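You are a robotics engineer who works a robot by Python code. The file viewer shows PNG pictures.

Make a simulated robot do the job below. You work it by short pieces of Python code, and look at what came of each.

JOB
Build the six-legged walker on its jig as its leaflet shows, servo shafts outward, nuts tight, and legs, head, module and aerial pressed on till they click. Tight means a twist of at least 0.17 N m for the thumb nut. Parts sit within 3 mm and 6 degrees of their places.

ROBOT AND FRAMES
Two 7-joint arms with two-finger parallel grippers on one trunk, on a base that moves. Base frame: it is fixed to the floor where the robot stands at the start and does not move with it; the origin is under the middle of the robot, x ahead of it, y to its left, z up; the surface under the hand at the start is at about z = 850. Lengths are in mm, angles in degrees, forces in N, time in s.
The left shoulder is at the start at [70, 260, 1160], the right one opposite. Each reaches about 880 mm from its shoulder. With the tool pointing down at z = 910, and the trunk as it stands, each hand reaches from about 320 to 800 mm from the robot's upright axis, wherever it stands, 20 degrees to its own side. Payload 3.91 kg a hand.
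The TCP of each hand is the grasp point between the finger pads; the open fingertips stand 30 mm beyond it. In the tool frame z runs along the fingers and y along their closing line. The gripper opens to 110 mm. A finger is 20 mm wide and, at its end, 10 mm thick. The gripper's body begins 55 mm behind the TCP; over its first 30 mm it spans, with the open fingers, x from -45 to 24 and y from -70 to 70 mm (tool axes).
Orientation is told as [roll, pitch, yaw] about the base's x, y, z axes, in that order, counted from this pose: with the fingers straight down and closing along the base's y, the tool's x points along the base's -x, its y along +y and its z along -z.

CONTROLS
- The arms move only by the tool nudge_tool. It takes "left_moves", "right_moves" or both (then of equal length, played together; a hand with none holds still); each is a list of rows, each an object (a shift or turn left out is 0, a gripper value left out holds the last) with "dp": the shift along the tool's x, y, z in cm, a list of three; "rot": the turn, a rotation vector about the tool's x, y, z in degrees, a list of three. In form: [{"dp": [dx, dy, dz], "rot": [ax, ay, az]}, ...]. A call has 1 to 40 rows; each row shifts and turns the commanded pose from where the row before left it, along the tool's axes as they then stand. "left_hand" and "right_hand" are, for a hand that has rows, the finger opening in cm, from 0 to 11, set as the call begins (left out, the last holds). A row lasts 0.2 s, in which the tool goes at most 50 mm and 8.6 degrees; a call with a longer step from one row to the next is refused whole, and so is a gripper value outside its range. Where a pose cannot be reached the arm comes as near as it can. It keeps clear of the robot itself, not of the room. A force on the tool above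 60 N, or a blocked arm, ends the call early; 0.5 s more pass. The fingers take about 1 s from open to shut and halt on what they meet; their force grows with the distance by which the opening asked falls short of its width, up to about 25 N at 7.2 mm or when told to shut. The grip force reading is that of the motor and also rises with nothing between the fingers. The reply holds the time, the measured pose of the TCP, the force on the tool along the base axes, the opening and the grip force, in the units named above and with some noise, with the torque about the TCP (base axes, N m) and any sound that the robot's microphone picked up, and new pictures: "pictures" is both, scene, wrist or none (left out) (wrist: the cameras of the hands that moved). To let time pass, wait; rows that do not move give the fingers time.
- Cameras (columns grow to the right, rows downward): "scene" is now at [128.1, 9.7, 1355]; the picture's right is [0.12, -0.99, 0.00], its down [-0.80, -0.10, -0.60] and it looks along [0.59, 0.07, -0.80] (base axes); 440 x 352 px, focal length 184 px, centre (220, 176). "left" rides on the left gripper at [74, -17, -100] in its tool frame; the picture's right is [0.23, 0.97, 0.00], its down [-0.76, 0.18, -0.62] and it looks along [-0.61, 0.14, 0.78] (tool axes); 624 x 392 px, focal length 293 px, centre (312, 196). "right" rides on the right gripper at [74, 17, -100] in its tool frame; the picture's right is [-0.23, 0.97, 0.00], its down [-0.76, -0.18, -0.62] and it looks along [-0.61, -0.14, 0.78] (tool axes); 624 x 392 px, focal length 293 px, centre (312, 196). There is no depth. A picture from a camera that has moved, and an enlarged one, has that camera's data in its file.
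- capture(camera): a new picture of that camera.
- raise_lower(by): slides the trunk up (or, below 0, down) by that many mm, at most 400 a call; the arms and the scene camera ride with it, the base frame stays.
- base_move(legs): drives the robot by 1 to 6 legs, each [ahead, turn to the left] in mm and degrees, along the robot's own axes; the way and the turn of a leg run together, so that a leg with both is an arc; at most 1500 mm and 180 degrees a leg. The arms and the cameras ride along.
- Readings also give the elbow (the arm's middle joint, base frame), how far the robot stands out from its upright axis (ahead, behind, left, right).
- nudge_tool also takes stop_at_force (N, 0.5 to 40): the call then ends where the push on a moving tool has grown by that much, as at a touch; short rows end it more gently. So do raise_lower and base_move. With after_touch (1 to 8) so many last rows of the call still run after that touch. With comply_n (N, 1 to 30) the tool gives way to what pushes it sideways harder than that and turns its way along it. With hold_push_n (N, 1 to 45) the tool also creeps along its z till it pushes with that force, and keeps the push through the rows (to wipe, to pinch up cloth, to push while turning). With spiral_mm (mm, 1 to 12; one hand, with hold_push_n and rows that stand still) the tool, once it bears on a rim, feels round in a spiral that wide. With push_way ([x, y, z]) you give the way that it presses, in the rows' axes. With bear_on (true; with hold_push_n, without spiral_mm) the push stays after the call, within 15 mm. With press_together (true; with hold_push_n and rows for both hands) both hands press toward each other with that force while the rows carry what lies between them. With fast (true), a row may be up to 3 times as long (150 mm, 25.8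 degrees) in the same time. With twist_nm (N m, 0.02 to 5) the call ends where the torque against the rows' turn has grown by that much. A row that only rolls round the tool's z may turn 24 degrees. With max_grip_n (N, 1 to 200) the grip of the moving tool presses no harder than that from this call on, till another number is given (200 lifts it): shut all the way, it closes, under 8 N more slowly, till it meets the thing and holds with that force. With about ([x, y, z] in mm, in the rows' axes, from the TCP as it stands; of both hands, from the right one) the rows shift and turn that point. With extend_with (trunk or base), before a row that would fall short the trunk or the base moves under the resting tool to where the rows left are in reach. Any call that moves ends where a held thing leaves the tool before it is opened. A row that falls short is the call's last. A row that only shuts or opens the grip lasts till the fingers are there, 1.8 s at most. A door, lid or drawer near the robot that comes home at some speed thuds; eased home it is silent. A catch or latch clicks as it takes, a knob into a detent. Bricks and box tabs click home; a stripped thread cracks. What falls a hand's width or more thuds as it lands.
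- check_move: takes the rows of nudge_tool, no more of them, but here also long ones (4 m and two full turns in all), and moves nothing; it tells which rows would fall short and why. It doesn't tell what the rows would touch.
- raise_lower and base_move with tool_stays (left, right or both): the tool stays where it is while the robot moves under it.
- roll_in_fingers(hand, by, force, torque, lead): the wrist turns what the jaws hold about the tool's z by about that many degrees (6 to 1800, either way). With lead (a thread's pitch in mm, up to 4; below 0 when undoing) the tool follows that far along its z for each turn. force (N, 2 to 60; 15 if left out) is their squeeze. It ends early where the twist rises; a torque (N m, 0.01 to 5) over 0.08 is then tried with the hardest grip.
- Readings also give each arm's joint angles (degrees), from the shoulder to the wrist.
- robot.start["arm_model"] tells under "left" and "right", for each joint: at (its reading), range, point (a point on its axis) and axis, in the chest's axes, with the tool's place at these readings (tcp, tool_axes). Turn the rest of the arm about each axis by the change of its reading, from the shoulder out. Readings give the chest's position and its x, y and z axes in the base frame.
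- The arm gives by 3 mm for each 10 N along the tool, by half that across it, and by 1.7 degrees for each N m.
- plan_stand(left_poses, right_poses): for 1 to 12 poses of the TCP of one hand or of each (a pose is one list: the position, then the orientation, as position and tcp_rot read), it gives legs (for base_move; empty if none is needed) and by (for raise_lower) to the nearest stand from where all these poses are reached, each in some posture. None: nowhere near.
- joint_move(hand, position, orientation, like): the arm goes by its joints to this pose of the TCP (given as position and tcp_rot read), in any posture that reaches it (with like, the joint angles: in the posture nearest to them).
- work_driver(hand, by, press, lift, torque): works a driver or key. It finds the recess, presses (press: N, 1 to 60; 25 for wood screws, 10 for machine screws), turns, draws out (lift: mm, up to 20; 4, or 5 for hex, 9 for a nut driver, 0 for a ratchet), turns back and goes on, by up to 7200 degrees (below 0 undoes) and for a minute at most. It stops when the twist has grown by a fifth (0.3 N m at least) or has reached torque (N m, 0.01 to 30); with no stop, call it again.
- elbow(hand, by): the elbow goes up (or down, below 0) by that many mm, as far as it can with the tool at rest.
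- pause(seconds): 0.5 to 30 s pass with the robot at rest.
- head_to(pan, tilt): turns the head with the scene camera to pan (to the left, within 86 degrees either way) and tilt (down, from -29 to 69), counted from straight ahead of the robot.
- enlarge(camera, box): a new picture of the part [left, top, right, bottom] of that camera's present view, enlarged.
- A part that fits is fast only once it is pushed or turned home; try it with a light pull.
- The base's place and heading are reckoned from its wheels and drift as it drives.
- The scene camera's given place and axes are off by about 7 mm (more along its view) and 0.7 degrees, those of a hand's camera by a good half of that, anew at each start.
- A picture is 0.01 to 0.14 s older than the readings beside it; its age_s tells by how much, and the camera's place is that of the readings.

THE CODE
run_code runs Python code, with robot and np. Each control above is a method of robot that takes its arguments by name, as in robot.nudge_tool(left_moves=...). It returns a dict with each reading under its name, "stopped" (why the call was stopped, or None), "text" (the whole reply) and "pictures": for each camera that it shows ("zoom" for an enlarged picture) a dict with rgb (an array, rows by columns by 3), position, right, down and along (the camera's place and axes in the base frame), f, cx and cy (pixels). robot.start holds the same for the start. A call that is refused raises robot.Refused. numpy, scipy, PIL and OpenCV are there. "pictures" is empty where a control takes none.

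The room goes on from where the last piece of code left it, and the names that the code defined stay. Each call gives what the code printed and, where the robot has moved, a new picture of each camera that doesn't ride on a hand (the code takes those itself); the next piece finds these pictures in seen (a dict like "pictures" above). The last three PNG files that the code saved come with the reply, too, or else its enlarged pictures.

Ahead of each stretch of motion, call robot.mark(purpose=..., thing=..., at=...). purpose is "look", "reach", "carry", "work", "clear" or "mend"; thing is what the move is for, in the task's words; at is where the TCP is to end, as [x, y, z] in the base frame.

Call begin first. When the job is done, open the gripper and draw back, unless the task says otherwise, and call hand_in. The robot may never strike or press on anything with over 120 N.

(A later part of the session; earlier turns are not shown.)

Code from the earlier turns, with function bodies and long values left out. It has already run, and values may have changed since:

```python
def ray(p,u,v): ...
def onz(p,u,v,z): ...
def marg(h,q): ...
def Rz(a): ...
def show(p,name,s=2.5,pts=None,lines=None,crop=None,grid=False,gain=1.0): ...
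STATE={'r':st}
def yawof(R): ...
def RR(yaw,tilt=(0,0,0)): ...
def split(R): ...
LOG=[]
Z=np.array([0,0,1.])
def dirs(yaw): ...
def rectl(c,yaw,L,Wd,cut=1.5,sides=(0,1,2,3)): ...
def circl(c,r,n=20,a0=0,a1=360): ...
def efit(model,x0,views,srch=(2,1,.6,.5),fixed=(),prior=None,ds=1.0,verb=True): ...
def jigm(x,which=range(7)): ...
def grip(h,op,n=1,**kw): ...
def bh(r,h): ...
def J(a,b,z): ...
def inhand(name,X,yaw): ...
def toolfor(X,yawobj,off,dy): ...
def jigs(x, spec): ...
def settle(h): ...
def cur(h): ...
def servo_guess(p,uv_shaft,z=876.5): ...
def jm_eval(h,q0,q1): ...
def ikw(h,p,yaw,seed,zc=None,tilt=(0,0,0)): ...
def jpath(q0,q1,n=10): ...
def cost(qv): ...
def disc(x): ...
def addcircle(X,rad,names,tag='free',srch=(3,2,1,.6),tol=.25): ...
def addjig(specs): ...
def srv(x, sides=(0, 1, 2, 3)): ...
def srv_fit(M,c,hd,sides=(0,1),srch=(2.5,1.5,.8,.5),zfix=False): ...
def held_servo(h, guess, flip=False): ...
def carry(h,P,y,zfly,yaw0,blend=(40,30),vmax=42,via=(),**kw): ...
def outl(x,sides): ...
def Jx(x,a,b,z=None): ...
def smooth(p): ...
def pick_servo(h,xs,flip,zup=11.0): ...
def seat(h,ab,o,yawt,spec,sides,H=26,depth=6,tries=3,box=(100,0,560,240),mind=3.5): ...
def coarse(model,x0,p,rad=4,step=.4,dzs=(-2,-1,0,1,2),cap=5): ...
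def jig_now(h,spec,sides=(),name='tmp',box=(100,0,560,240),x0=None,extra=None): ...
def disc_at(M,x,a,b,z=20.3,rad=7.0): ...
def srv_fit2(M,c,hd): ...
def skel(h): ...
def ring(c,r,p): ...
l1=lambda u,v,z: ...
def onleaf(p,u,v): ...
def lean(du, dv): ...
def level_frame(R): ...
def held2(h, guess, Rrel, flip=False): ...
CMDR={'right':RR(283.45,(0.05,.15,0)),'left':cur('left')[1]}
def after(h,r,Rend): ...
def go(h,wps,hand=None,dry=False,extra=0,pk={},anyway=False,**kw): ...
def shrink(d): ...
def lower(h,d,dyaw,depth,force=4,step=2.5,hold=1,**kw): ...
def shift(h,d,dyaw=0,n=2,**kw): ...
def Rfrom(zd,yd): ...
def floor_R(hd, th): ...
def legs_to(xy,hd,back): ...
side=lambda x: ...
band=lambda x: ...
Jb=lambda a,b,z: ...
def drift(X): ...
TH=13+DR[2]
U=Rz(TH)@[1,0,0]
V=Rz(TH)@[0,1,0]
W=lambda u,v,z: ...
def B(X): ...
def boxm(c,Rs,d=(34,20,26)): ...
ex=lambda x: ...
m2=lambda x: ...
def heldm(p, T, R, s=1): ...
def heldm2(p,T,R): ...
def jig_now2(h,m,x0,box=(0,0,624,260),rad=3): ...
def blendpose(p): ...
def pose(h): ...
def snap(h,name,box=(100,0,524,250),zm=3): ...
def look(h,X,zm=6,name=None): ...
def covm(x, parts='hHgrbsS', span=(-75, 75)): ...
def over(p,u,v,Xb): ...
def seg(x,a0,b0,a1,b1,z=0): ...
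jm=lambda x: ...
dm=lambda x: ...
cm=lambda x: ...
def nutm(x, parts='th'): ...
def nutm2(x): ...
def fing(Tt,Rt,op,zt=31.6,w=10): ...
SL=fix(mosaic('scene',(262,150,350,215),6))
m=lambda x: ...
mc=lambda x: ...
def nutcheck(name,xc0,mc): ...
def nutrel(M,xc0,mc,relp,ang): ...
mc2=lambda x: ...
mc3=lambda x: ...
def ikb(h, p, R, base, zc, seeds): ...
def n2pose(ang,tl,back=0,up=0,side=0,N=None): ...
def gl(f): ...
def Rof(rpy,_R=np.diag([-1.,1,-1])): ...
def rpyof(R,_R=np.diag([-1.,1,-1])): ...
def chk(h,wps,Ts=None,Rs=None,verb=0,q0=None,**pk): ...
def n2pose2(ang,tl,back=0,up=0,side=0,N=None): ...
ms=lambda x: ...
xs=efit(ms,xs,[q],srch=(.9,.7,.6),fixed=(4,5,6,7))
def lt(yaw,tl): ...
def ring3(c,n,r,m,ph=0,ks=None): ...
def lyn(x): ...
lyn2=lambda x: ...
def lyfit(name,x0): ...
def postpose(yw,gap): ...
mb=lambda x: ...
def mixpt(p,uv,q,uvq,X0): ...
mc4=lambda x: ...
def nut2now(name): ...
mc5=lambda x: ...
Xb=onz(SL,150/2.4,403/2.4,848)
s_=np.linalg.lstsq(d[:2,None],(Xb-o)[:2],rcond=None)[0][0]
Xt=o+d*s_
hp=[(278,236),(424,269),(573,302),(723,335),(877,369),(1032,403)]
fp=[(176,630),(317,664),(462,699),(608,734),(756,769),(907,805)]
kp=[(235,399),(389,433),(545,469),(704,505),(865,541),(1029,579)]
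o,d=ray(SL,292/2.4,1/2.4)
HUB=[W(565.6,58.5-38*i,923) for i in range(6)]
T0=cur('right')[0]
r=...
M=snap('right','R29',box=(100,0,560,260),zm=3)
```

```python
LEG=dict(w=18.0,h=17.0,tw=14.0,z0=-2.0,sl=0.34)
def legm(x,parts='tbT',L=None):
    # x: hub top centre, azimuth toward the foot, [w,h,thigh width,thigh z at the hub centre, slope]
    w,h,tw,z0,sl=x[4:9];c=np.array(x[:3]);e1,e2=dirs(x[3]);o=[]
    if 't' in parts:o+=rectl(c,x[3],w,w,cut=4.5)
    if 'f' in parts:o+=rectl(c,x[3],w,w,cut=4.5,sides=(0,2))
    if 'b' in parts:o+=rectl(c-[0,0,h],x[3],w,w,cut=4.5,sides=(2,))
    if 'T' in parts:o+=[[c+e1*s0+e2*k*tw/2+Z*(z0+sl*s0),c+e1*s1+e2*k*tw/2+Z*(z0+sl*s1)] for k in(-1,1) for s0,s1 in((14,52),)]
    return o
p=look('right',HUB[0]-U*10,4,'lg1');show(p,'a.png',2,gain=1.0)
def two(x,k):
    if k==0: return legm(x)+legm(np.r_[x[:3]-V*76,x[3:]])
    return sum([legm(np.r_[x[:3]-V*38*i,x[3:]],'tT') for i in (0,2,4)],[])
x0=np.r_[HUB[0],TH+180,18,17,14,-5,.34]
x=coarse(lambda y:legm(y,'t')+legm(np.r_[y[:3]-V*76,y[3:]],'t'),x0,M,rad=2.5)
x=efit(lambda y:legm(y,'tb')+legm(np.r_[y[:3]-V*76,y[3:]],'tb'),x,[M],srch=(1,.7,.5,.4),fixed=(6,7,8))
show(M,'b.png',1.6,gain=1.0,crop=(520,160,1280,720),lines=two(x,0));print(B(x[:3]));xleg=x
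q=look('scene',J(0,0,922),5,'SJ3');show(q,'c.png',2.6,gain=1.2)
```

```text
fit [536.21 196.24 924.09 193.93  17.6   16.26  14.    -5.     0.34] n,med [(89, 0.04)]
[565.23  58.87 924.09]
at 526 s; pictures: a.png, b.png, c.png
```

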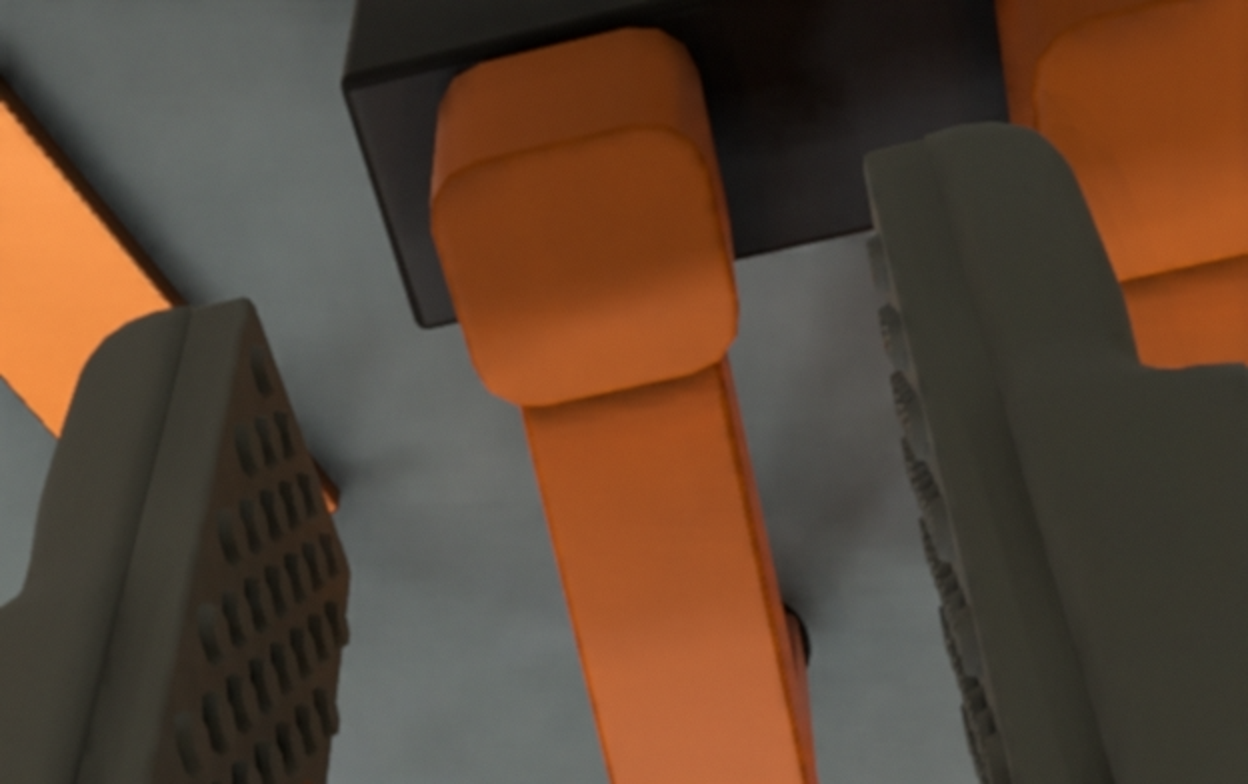

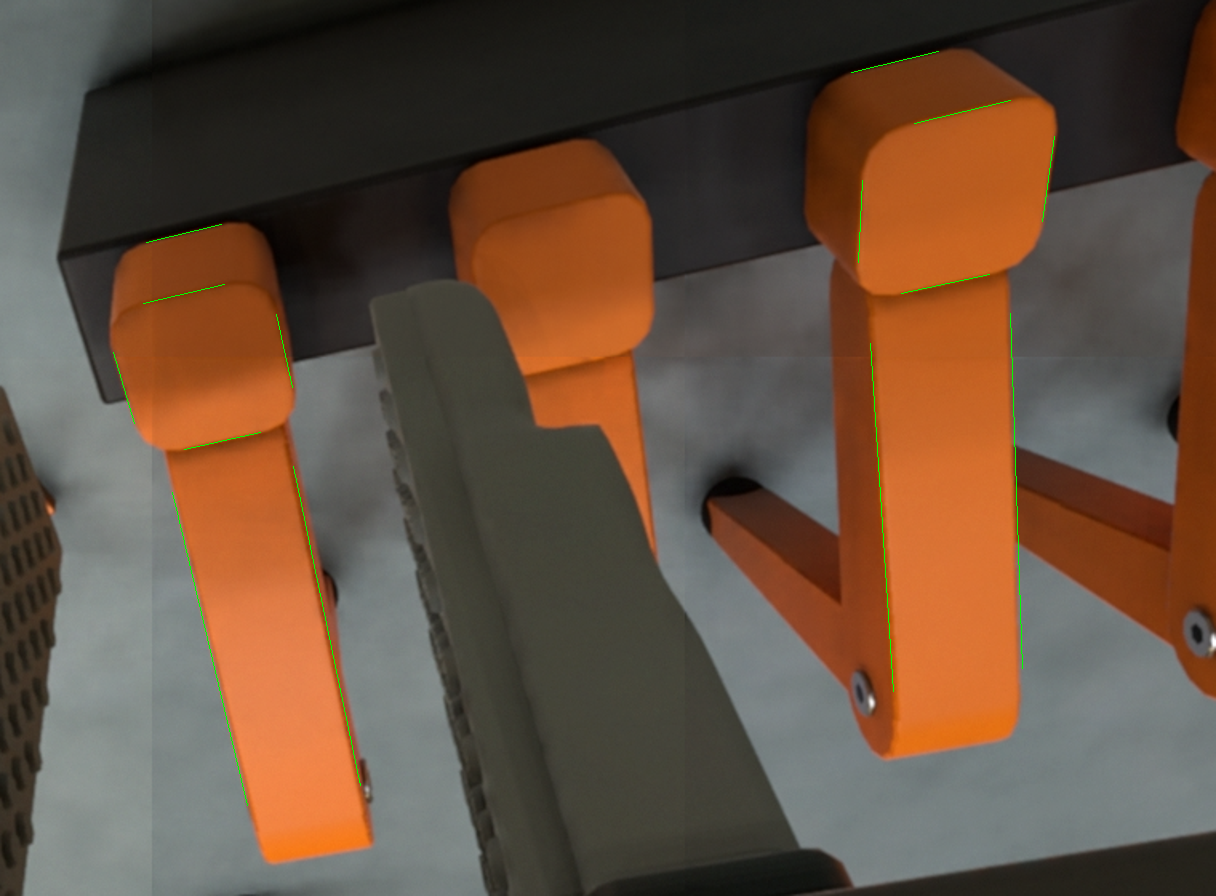

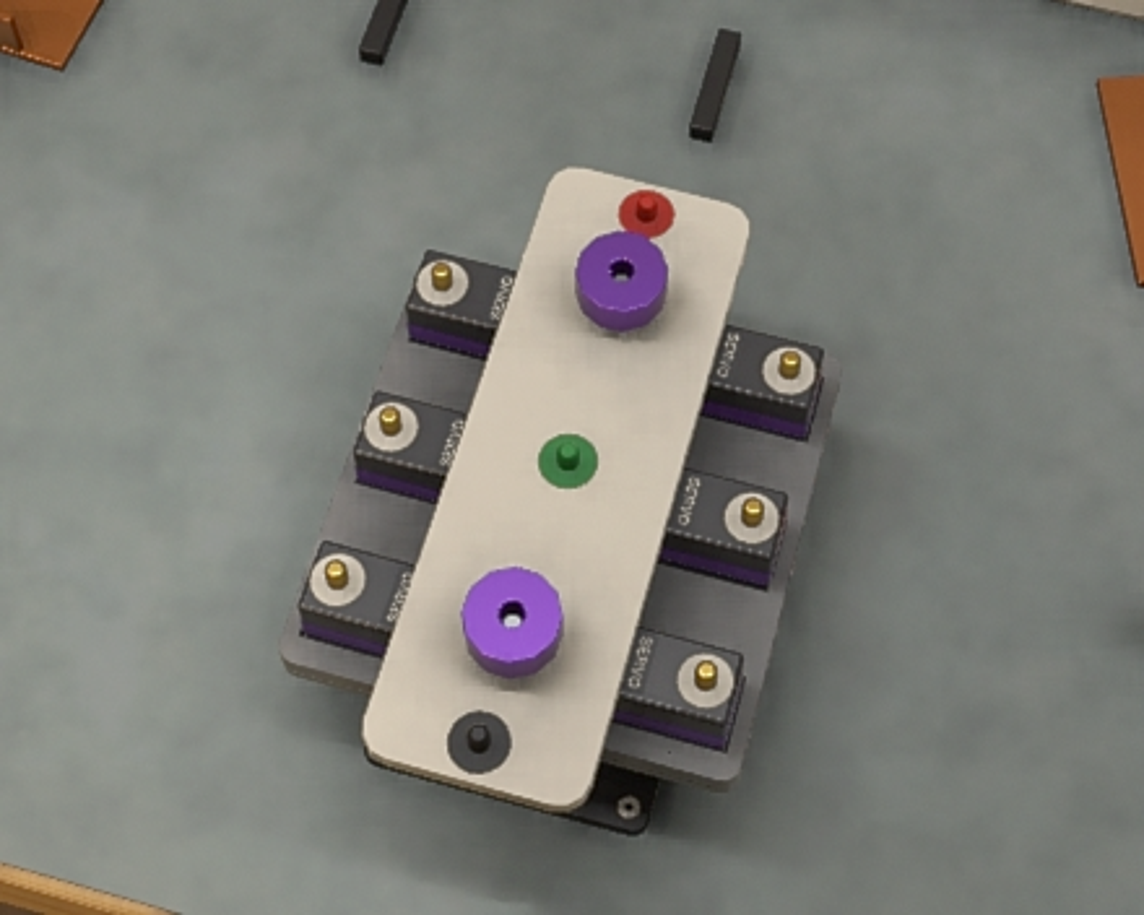

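```python
ms=lambda x:covm(x,'gbsS',span=(-78,78))
xs=coarse(ms,xs,q,rad=2);xs=efit(ms,xs,[q],srch=(.9,.7,.6),fixed=(4,5,6,7));xcS=xs.copy()
e1,e2=dirs(xs[3]);SH={}
for b_ in (49,-49):
    for a_ in (-45,0,45):
        y_=np.r_[Jx(xs,a_,b_,-5.5),6.96];dm=lambda x:circl(x[:3],x[3],16,60,330)
        y_=coarse(dm,y_,q,rad=2,dzs=(0,));y_=efit(dm,y_,[q],srch=(.9,.7,.6),fixed=(2,3),verb=False);SH[(a_,b_)]=np.array([(y_[:3]-xs[:3])@e1,(y_[:3]-xs[:3])@e2]);print(a_,b_,SH[(a_,b_)])
Tg=xleg[:3]+[0,0,19]
r=go('right',[(Tg+[0,0,14],TH+180),(Tg,TH+180)],hand=28,pk=dict(yaw0=194,vmax=14,blend=8));bh(r,'right')
def legfit(name,x0,zm=4,parts='tb',show_=True,fixed=(4,5,6,7,8)):
    p=look('right',x0[:3]+dirs(x0[3])[0]*8,zm,name);Tt,Rt=p['tool'];m=lambda y:legm(y,parts)
    x=coarse(m,x0,p,rad=2.5);x=efit(m,x,[p],srch=(.7,.5,.4),fixed=fixed)
    if show_: show(p,'a.png',1.5,gain=1.1,lines=legm(x))
    print('hub in tool',Rt.T@(x[:3]-Tt),'yaw diff',round((x[3]-yawof(Rt)+180)%360-180,2));return p,x
xleg[6:9]=[13.6,-5,.34]
p,x=legfit('lg1b',xleg)
```

```text
fit [296.73 342.74 921.27  13.53  57.87   3.66   8.03  78.1 ] n,med [(408, 0.08)]
-45 49 [-45.55  48.1 ]
0 49 [-1.03 48.55]
45 49 [44.11 48.77]
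-45 -49 [-45.91 -48.83]
0 -49 [ -0.34 -49.41]
45 -49 [ 43.82 -48.84]
t=527.0 r p=[534.9, 194.8, 942.3] rot=[0.0, 0.1, -166.0] F=[0.3, 0.0, -0.2] M=[-0.02, 0.0, 0.0] open=28.3 gf=0.1 q=[96, 26, -123, 98, -60, 1, -4] cz=1304.9
fit [536.93 195.39 925.49 194.93  17.6   16.26  13.6   -5.     0.34] n,med [(36, 0.03)]
hub in tool [ 2.28  0.26 17.05] yaw diff 1.13
at 527 s; pictures: scene, a.png
```

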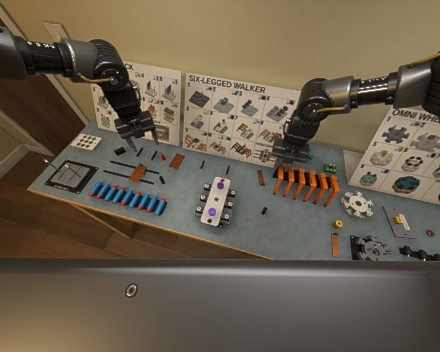

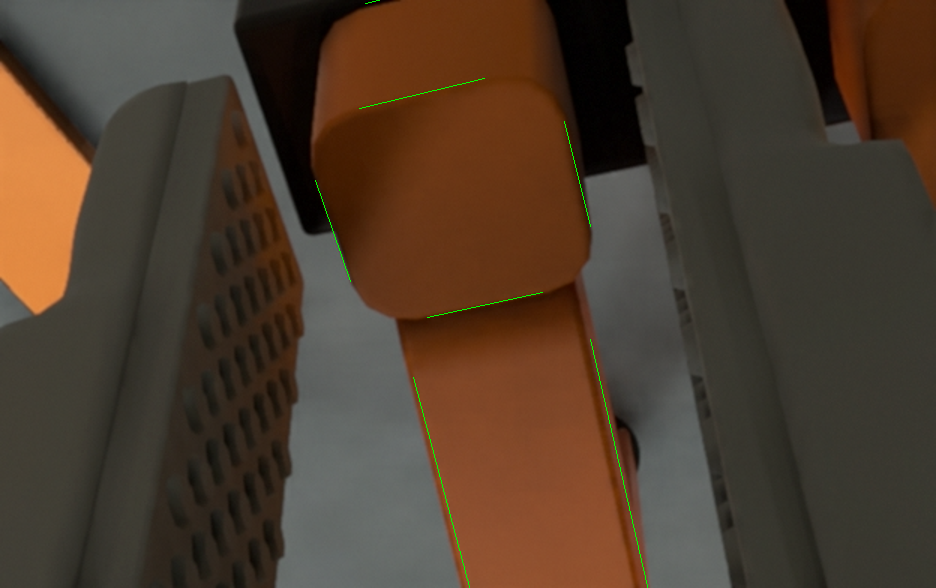

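```python
r=grip('right',0,max_grip_n=16);bh(r,'right')
M1=snap('right','R30',box=(220,80,420,260),zm=5);Tt,Rt=M1['tool']
m=lambda y:legm(y,'fb')+rectl(y[:3],y[3],y[4],y[4],cut=4.5,sides=(1,3))
x=coarse(m,np.r_[xleg[:3],xleg[3:]],M1,rad=2.5);x=efit(m,x,[M1],srch=(.7,.5,.4),fixed=(4,5,6,7,8));print(Rt.T@(x[:3]-Tt))
x_=efit(lambda y:legm(y,'T'),x,[M1],srch=(.9,.5,.4),fixed=(0,1,2,4,5,7))
show(M1,'a.png',1.1,gain=1.3,lines=legm(x_))
# the rack's back edges give the depth of this view against the first one
def rackm(x):
    c=np.array(x[:3]);e1,e2=dirs(x[3]);return [[c,c-e2*30],[c-[0,0,58],c-e2*30-[0,0,58]],[c,c-e1*17]]
q=look('scene',x[:3]-U*30,6,'SL3');show(q,'b.png',2.5,gain=1.3,lines=legm(x_))
```

```text
t=528.0 r p=[535.3, 195.0, 942.0] rot=[0.0, 0.0, -166.1] F=[0.4, -1.0, 0.1] M=[-0.01, 0.0, 0.0] open=17.7 gf=14.3 q=[96, 26, -123, 98, -60, 1, -4] cz=1304.8
fit [535.48 196.31 923.62 194.11  17.6   16.26  13.6   -5.     0.34] n,med [(43, 0.06)]
[ 0.68 -0.89 18.64]
fit [535.48 196.31 923.62 195.14  17.6   16.26  12.84  -5.     0.45] n,med [(61, 0.01)]
at 528 s; pictures: scene, a.png, b.png
```

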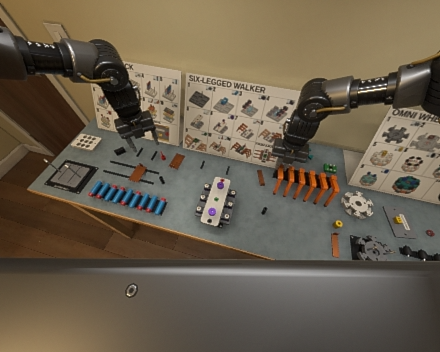

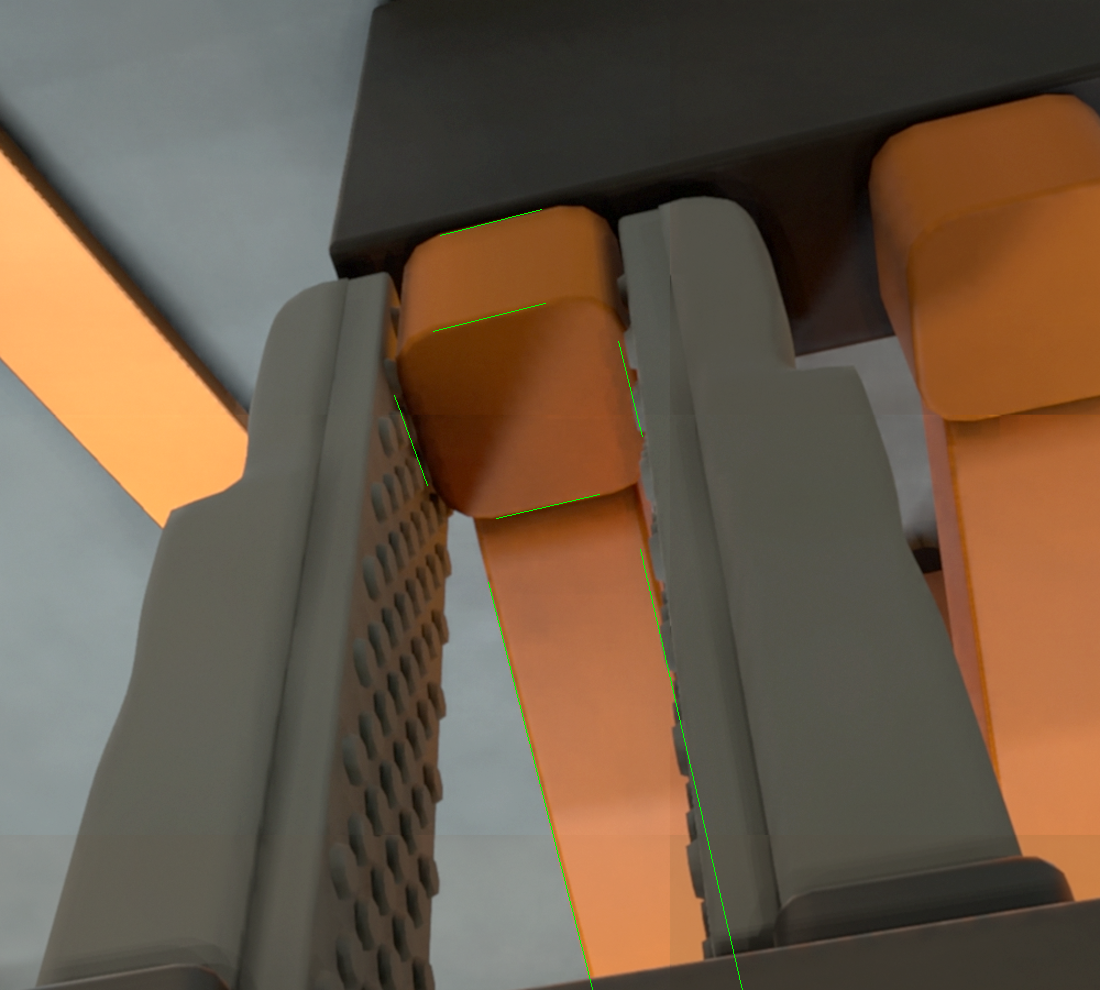

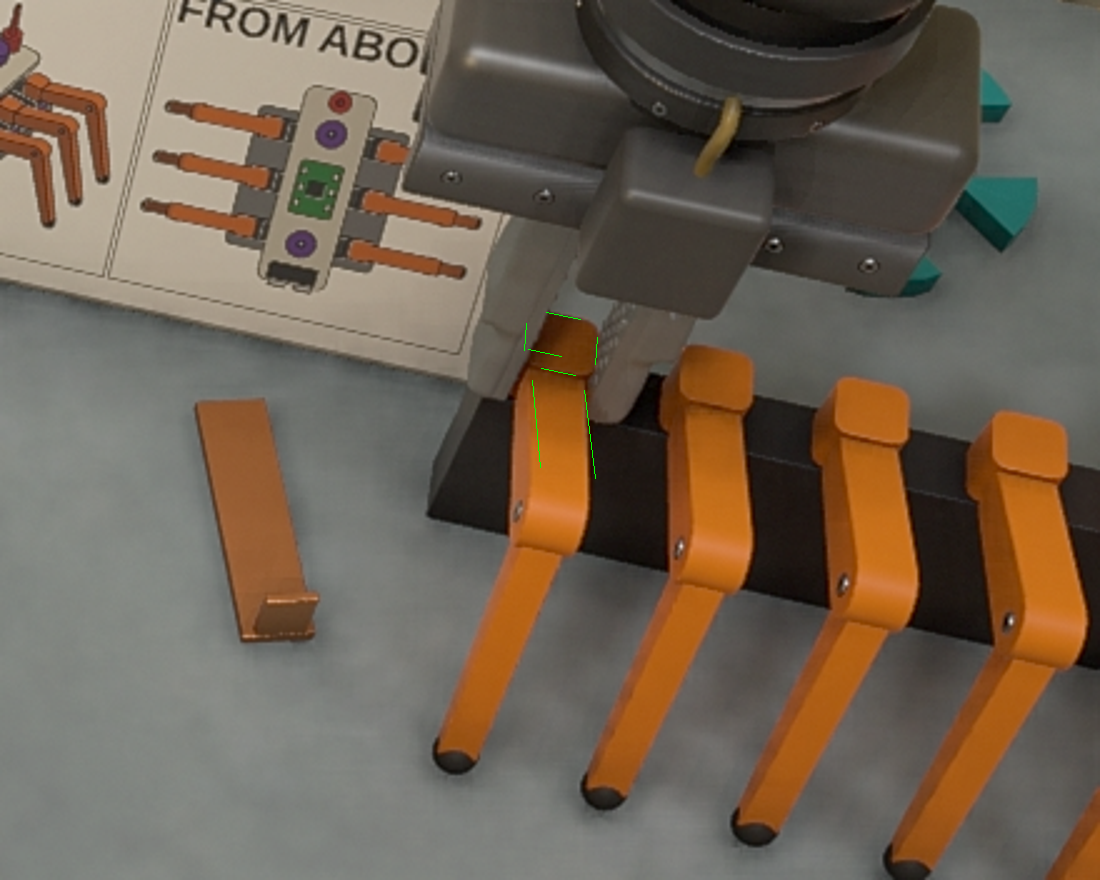

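```python
offh=np.array([.9,-.2,18.5])
xcJ=np.r_[J(0,0,920.8),13.6,57.87,3.66,8.03,78.1]
def shaft(a_,b_,x=None): 
    x=xcJ if x is None else x
    return Jx(x,*SH[(a_,b_)],2.3)
def hoverT(a_,b_,gap,off=None):
    yw=TH+(90 if b_>0 else 270);return shaft(a_,b_)+[0,0,gap+16.3]-RR(yw)@(offh if off is None else off),yw
Th,yw=hoverT(-45,49,7)
robot.mark(purpose='carry',thing='first left leg',at=(Th-[0,0,7]).tolist())
r=shift('right',[0,0,14],n=3,stop_at_force=8)
if not r['stopped']:
    T0=cur('right')[0]
    wps=[(T0+[0,0,50],TH+178),(W(500,240,1015),TH+115),(Th+[0,0,30]+U*12,yw),(Th,yw)]
    r=go('right',wps,pk=dict(yaw0=194,vmax=32,wmax=7,blend=[30,80,18]));bh(r,'right')
    M=snap('right','R31',box=(100,0,560,260),zm=3);Tt,Rt=M['tool']
    xh=np.r_[Tt+Rt@offh,yawof(Rt),xleg[4:]]
    show(M,'a.png',.9,gain=1.2,lines=covm(xcJ,'gbsS')+legm(xh)+circl(shaft(-45,49)-[0,0,7.8],6.96))
    q=look('scene',Tt-[0,0,35],6,'SG1');show(q,'b.png',2.5,gain=1.3)
```

```text
t=529.1 r p=[533.9, 196.1, 956.6] rot=[0.0, 0.0, -166.1] F=[1.0, -0.5, -0.2] M=[0.01, -0.07, 0.0] open=17.7 gf=14.4 q=[98, 27, -122, 100, -61, 2, -4] cz=1304.8
t=533.3 r p=[240.8, 378.9, 964.0] rot=[0.0, -0.2, 104.1] F=[0.3, -0.4, -0.5] M=[-0.02, -0.02, -0.01] open=17.7 gf=14.3 q=[94, -16, -110, 104, -68, -1, 133] cz=1303.1
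at 533 s; pictures: scene, a.png, b.png
```

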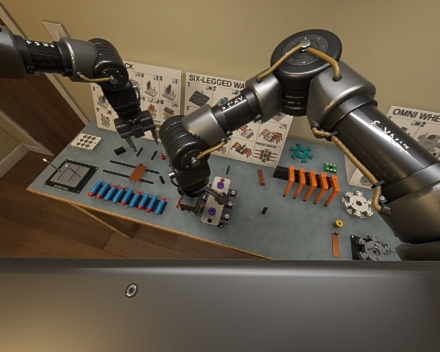

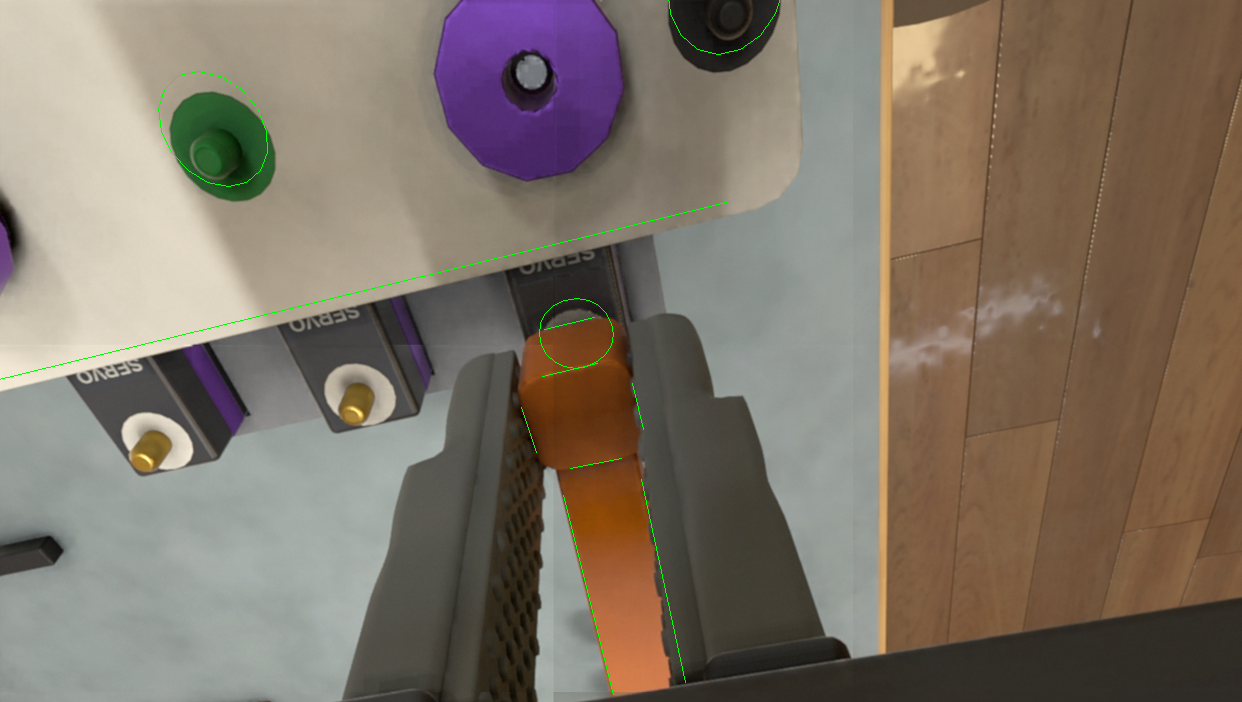

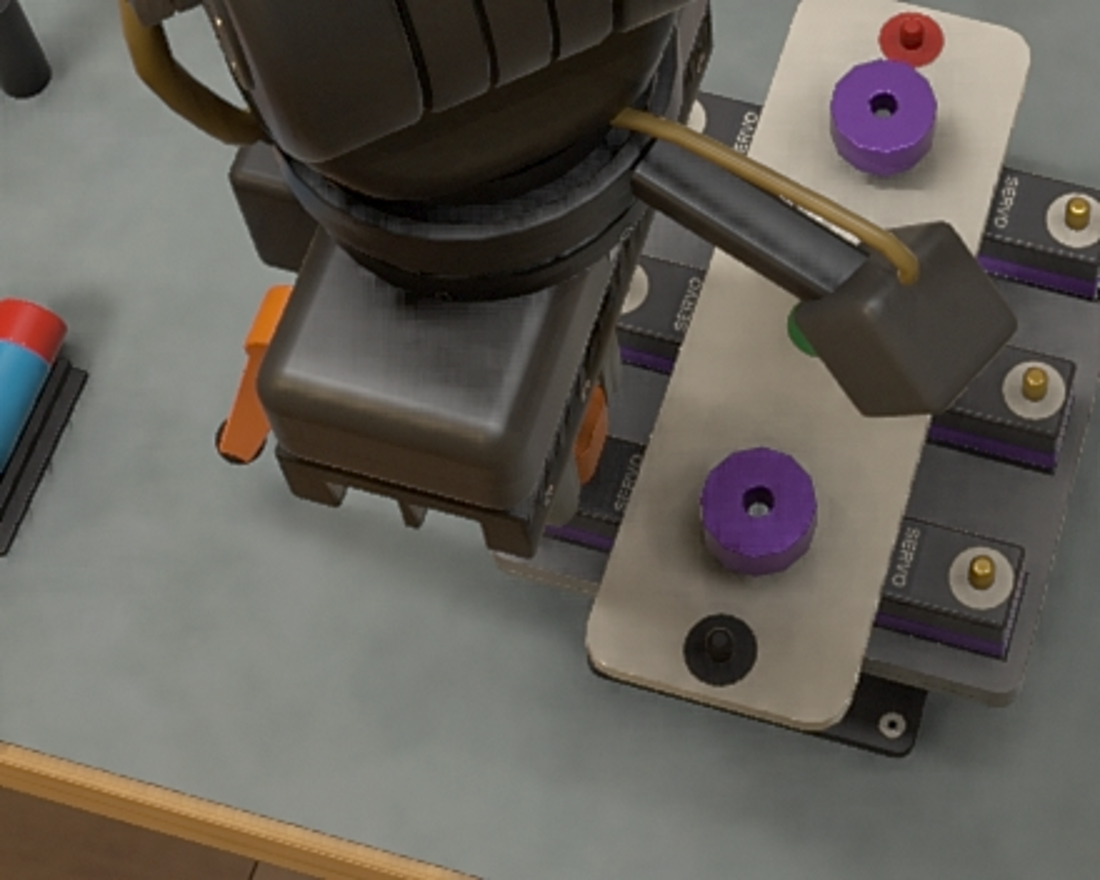

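```python
def covfit(M,b_,free_a,tgt=None,x0=None,parts='gb',span=(-75,75),verb=True):
    def m(x):
        o=covm(x,parts+('S' if b_>0 else 's'),span=span)
        for a_ in free_a:
            o+=circl(Jx(x,*SH[(a_,b_)],-5.5),6.96,8,x[3]+(-90 if b_>0 else 90)-100,x[3]+(-90 if b_>0 else 90)+100)
        return o
    x=coarse(m,xcJ if x0 is None else x0,M,rad=4,dzs=(-3,-2,-1,0,1,2,3));x=efit(m,x,[M],srch=(.7,.5,.4),fixed=(4,5,6,7),verb=verb);return x,m
def hubfit(M,off0):
    Tt,Rt=M['tool'];x=np.r_[Tt+Rt@off0,yawof(Rt),xleg[4:]];m=lambda y:legm(y,'fb')
    def mm(z):
        y=x.copy();y[:3]=Tt+Rt@[z[0],off0[1],z[1]];return m(y)
    z=efit(mm,[off0[0],off0[2]],[M],srch=(.7,.5,.4),fixed=(1,),verb=False);x[:3]=Tt+Rt@[z[0],off0[1],z[1]];return np.array([z[0],off0[1],z[1]]),x
x5,m5=covfit(M,49,(0,45))
S_=shaft(-45,49,x5);dm=lambda x:circl(x[:3],x[3],6,x5[3]-90-45,x5[3]-90+45)
y_=efit(dm,np.r_[S_-[0,0,7.8],6.96],[M],srch=(.7,.5,.4),fixed=(2,3))
oh,xh=hubfit(M,offh);Hb=xh[:3]+Rt@[0,0,16.3];print('hub',oh,'shaft',S_,'disc arc',y_[:3],'d',S_-Hb,'dyaw',x5[3]+90-yawof(Rt))
show(M,'a.png',.9,gain=1.2,lines=m5(x5)+legm(xh,'fb')+dm(y_))
p=look('right',Hb,6);show(p,'b.png',1.5,gain=1.5,lines=legm(xh,'fb')+circl(S_-[0,0,7.8],6.96))
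```

```text
fit [297.4  344.98 919.66  13.64  57.87   3.66   8.03  78.1 ] n,med [(257, 0.03)]
fit [241.87 380.84 914.16   6.96] n,med [(12, 0.03)]
hub [ 0.55 -0.2  18.5 ] shaft [241.8  380.98 921.96] disc arc [241.87 380.84 914.16] d [ 0.63  2.45 -7.38] dyaw -0.3592515480923737
at 533 s; pictures: a.png, b.png
```

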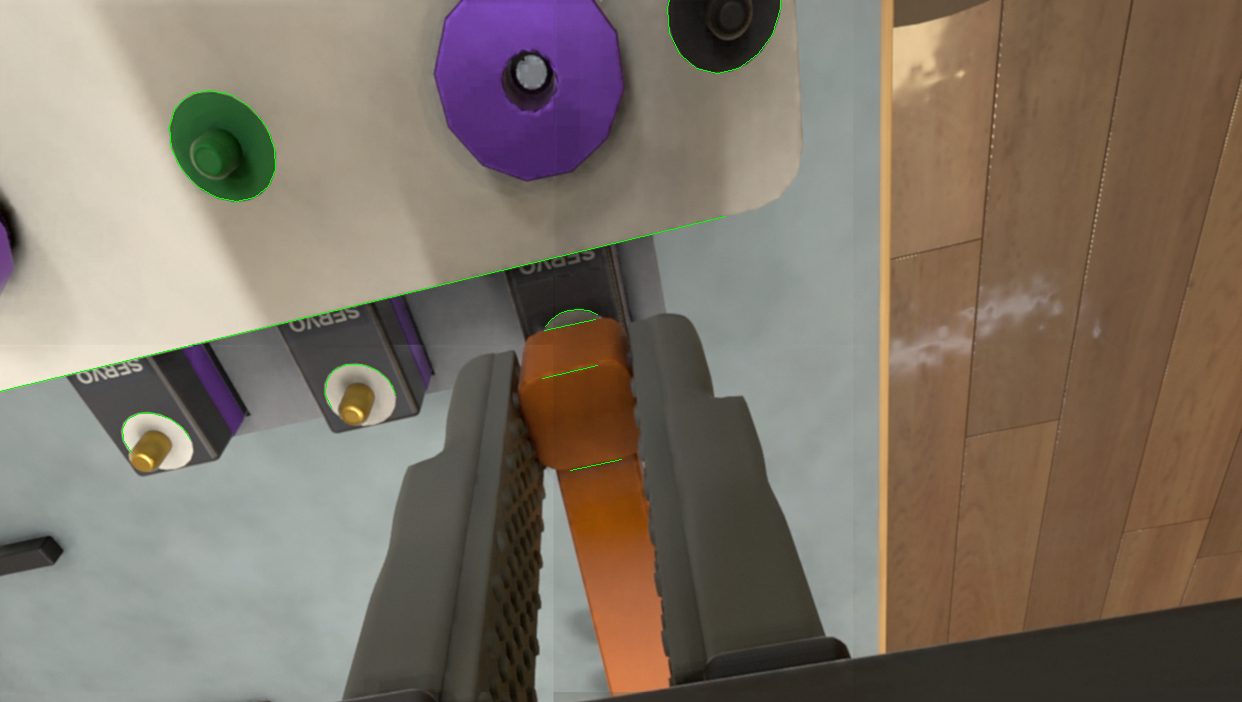

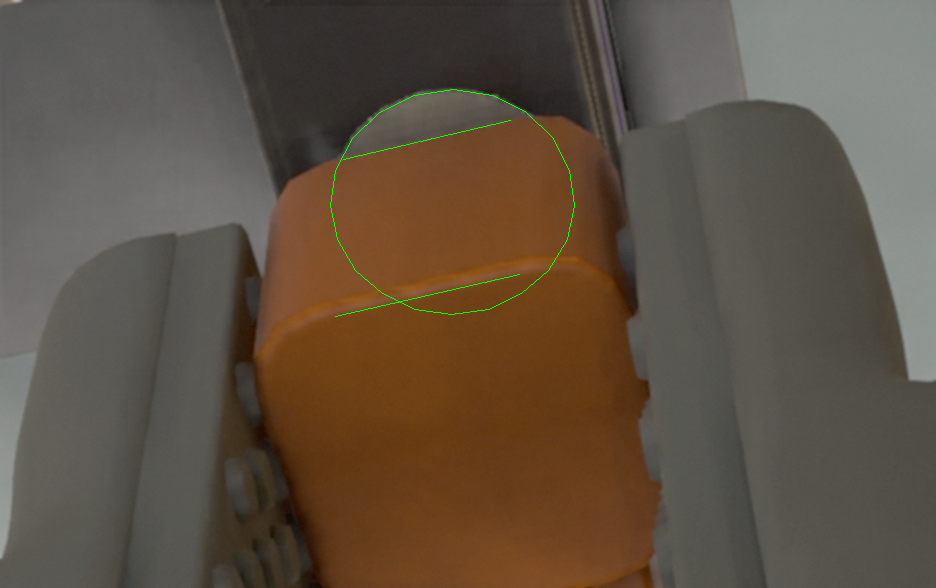

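```python
d_=S_-Hb
r=lower('right',[d_[0],d_[1]+.1],-.3,16,force=4,step=2.3)
def legstate(name,b_,a_,free_a,x0,oh,**kw):
    M=snap('right',name,box=(100,0,560,260),zm=3);Tt,Rt=M['tool'];x5,m5=covfit(M,b_,free_a,x0=x0,**kw)
    oh,xh=hubfit(M,oh);Hb=xh[:3]+Rt@[0,0,16.3];S_=shaft(a_,b_,x5)
    print('hub',oh,'d',S_-Hb,'hub bottom over disc %.1f'%(Hb[2]-S_[2]+7.8),'dyaw %.1f'%((x5[3]+(90 if b_>0 else 270)-yawof(Rt)+180)%360-180))
    show(M,'a.png',1.2,gain=1.3,crop=(200,0,1100,640),lines=m5(x5)+legm(xh,'fb'));return M,x5,oh,S_-Hb
M,x5,oh,d_=legstate('R32',49,-45,(0,45),x5,oh)
```

```text
t=535.3 r p=[240.9, 380.2, 949.3] rot=[0.1, -0.2, 103.6] F=[-0.1, -0.9, 0.2] M=[-0.05, 0.03, 0.02] open=17.7 gf=14.7 q=[92, -16, -112, 101, -67, -2, 132] cz=1303.1
fit [297.26 343.72 919.93  13.67  57.87   3.66   8.03  78.1 ] n,med [(245, 0.04)]
hub [ 0.65 -0.2  18.5 ] d [ 0.06 -0.31  7.7 ] hub bottom over disc 0.1 dyaw 0.2
at 535 s; pictures: scene, a.png
```

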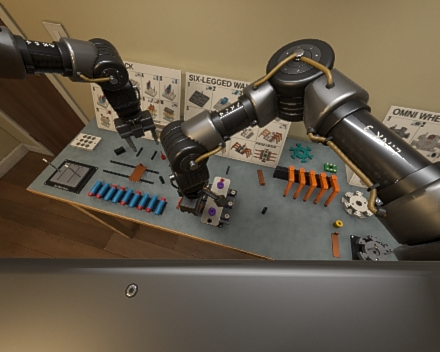

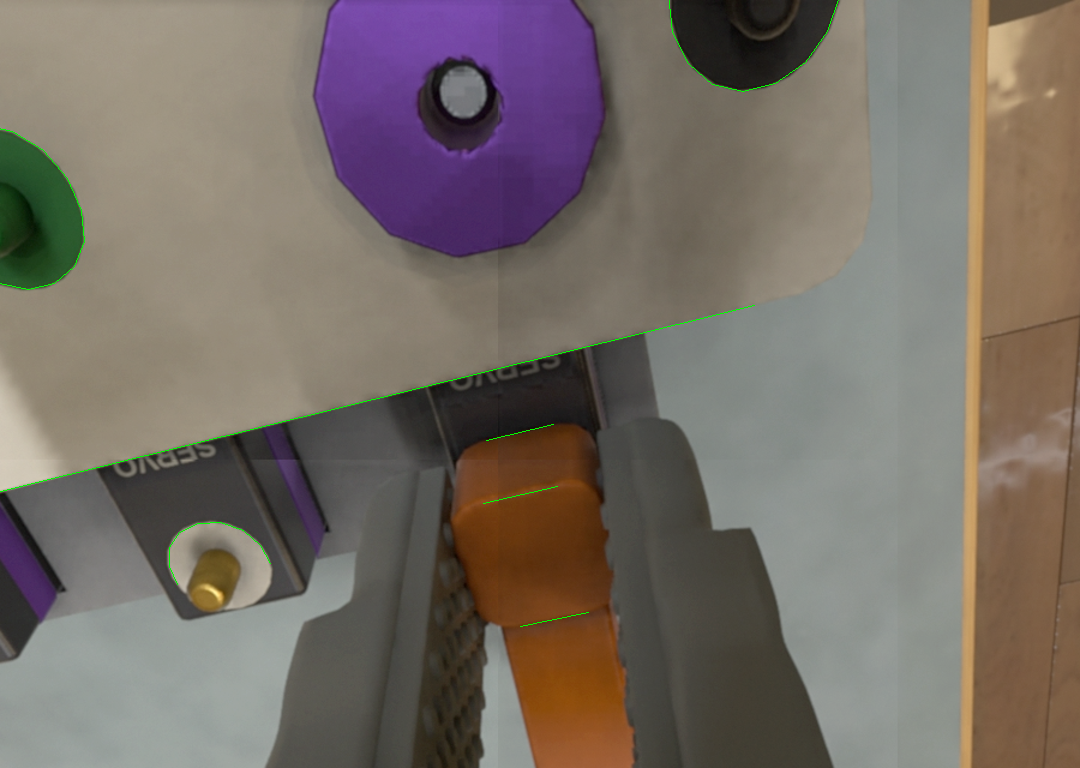

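```python
robot.mark(purpose='work',thing='first left leg',at=(cur('right')[0]-[0,0,2]).tolist())
def rows_(h,rows,**kw):
    r=robot.nudge_tool(**{h+'_moves':rows},**kw);after(h,r,CMDR[h]);bh(r,h);return r
r=rows_('right',[{'dp':[0,0,.15]}]*7,stop_at_force=20,max_grip_n=200)
M,x5,oh,d_=legstate('R33',49,-45,(0,45),x5,oh)
```

```text
t=537.6 r p=[241.1, 381.6, 946.7] rot=[0.0, -0.5, 103.6] F=[-0.1, 1.0, 1.2] M=[0.16, 0.05, 0.02] open=17.6 gf=25.5 q=[92, -16, -113, 101, -66, -2, 132] cz=1305.2 heard: snap stopped in row 7 (right hand): the force on the tool changed by as much as was asked; the commanded pose now lies on the row's line, as far along as the tool got
fit [297.03 345.28 918.73  13.82  57.87   3.66   8.03  78.1 ] n,med [(188, 0.04)]
hub [ 0.39 -0.2  18.5 ] d [-0.26 -0.74  9.25] hub bottom over disc -1.4 dyaw 0.3
at 538 s; pictures: scene, a.png
```

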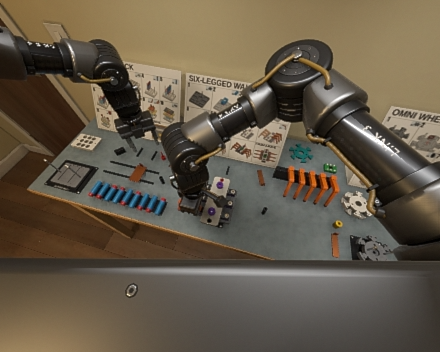

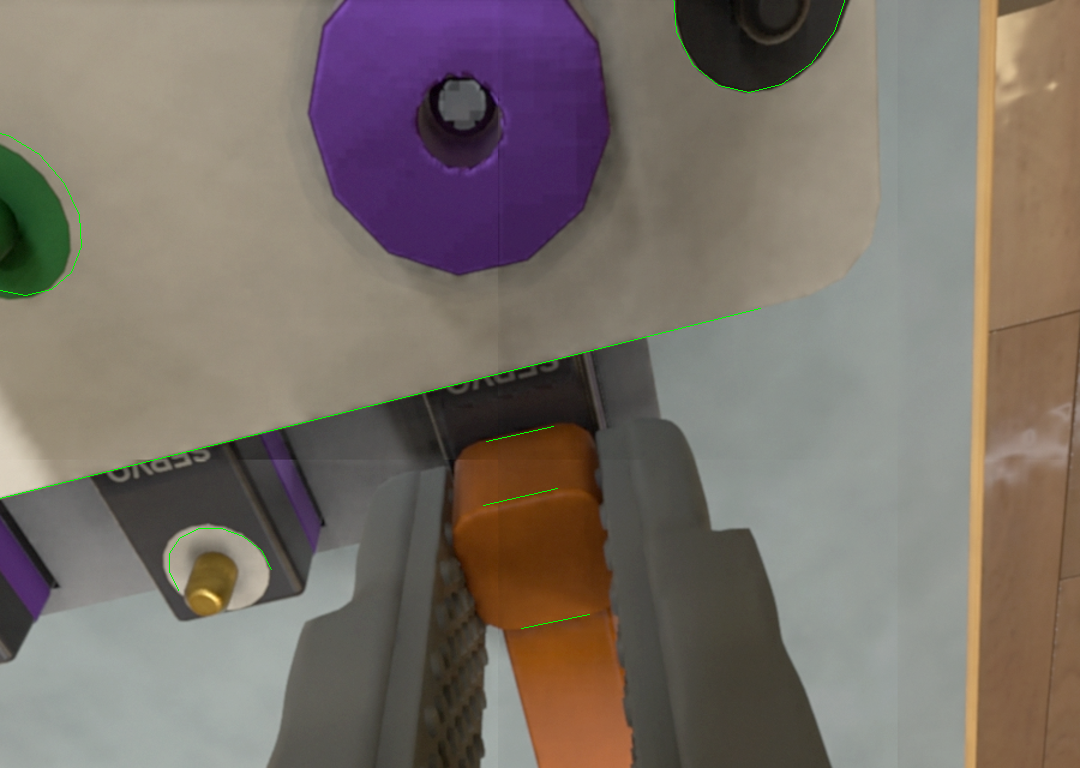

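```python
r=rows_('right',[{'dp':[0,0,-.08]}]*5,stop_at_force=4)
M,x5,oh,d_=legstate('R34',49,-45,(0,45),xcJ,oh)
```

```text
t=539.4 r p=[240.7, 379.8, 948.4] rot=[0.0, -0.4, 103.5] F=[-0.2, -0.9, -0.9] M=[0.09, 0.04, 0.0] open=17.6 gf=24.8 q=[92, -16, -113, 101, -66, -2, 132] cz=1305.5 stopped in row 5 (right hand): the force on the tool changed by as much as was asked; the commanded pose now lies on the row's line, as far along as the tool got
fit [297.46 343.74 920.23  13.92  57.87   3.66   8.03  78.1 ] n,med [(244, 0.04)]
hub [ 0.44 -0.2  18.5 ] d [ 0.05 -0.86  9.24] hub bottom over disc -1.4 dyaw 0.4
at 539 s; pictures: scene, a.png
```

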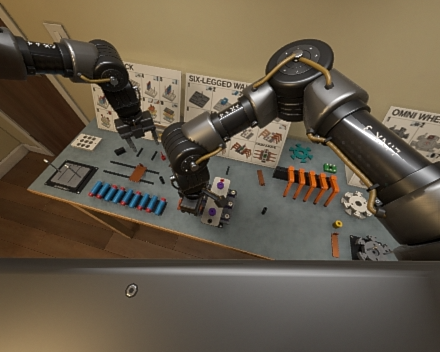

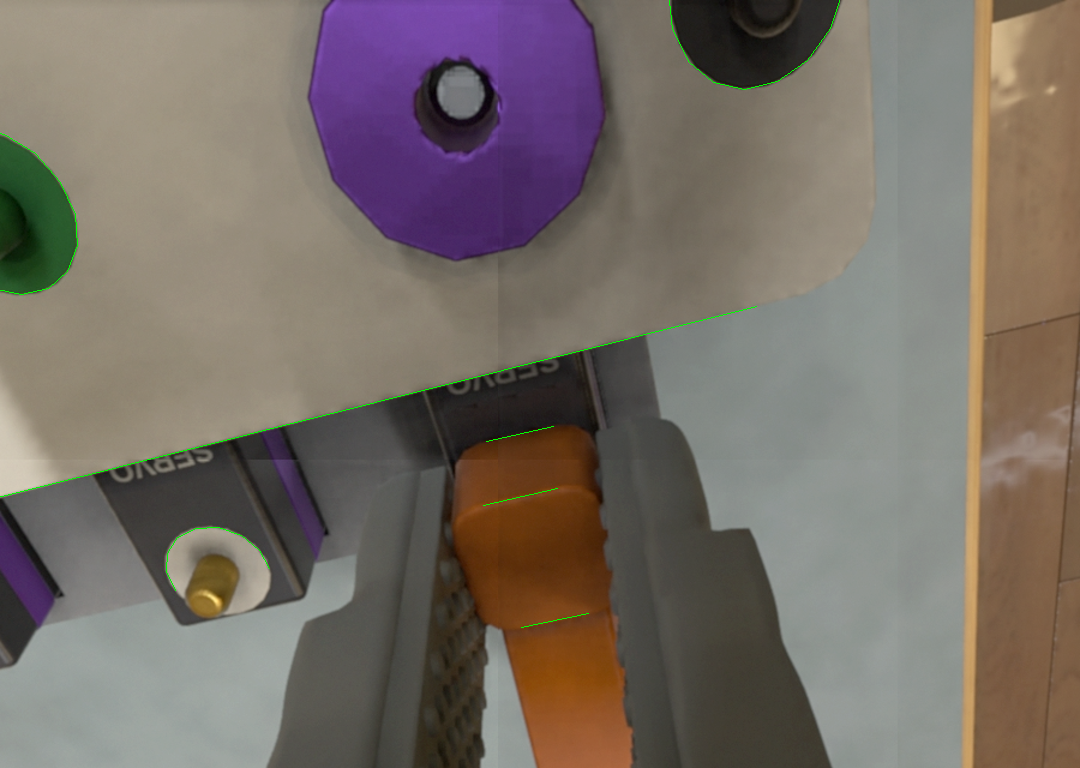

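```python
HUB=[W(565.4,58.7-38*i,924.3) for i in range(6)]
names=['first left leg','second left leg','third left leg','first right leg','second right leg','third right leg']
def toleg(i,yaw0):
    T0=cur('right')[0]
    robot.mark(purpose='clear',thing=names[i-1],at=(T0+[0,0,40]).tolist())
    grip('right',28)
    Tg=HUB[i]+[0,0,20];y0=split(CMDR['right'])[0];y0+=360*round((yaw0-y0)/360)
    robot.mark(purpose='reach',thing=names[i],at=Tg.tolist())
    mid=(T0+Tg)/2;mid[2]=1005
    wps=[(T0+[0,0,48],y0+np.sign(194-y0)*3),(mid,(y0+194)/2+np.sign(194-y0)*10),(Tg+[0,0,45],TH+180),(Tg,TH+180)]
    r=go('right',wps,pk=dict(yaw0=yaw0,vmax=42,blend=[22,100,22],ramp=3));bh(r,'right')
    p=look('right',HUB[i],4,'lg%d'%i);Tt,Rt=p['tool'];m=lambda y:legm(y,'tb')
    x=coarse(m,np.r_[HUB[i],TH+180,xleg[4:]],p,rad=4);x=efit(m,x,[p],srch=(.7,.5,.4),fixed=(4,5,6,7,8))
    show(p,'a.png',1.5,gain=1.2,lines=m(x));oh=Rt.T@(x[:3]-Tt);print('hub in tool',oh,'yaw diff',round((x[3]-yawof(Rt)+180)%360-180,2));return oh
oh=toleg(1,104)
```

```text
t=543.8 r p=[545.8, 159.9, 945.6] rot=[0.0, 0.0, -166.0] F=[-0.1, 0.1, 0.1] M=[0.01, -0.03, 0.04] open=28.2 gf=0.0 q=[98, 31, -125, 101, -58, 1, -7] cz=1306.2
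fit [544.22 159.24 923.32 193.52  17.6   16.26  13.6   -5.     0.34] n,med [(43, 0.03)]
hub in tool [-1.85  0.19 22.44] yaw diff -0.46
at 544 s; pictures: scene, a.png
```

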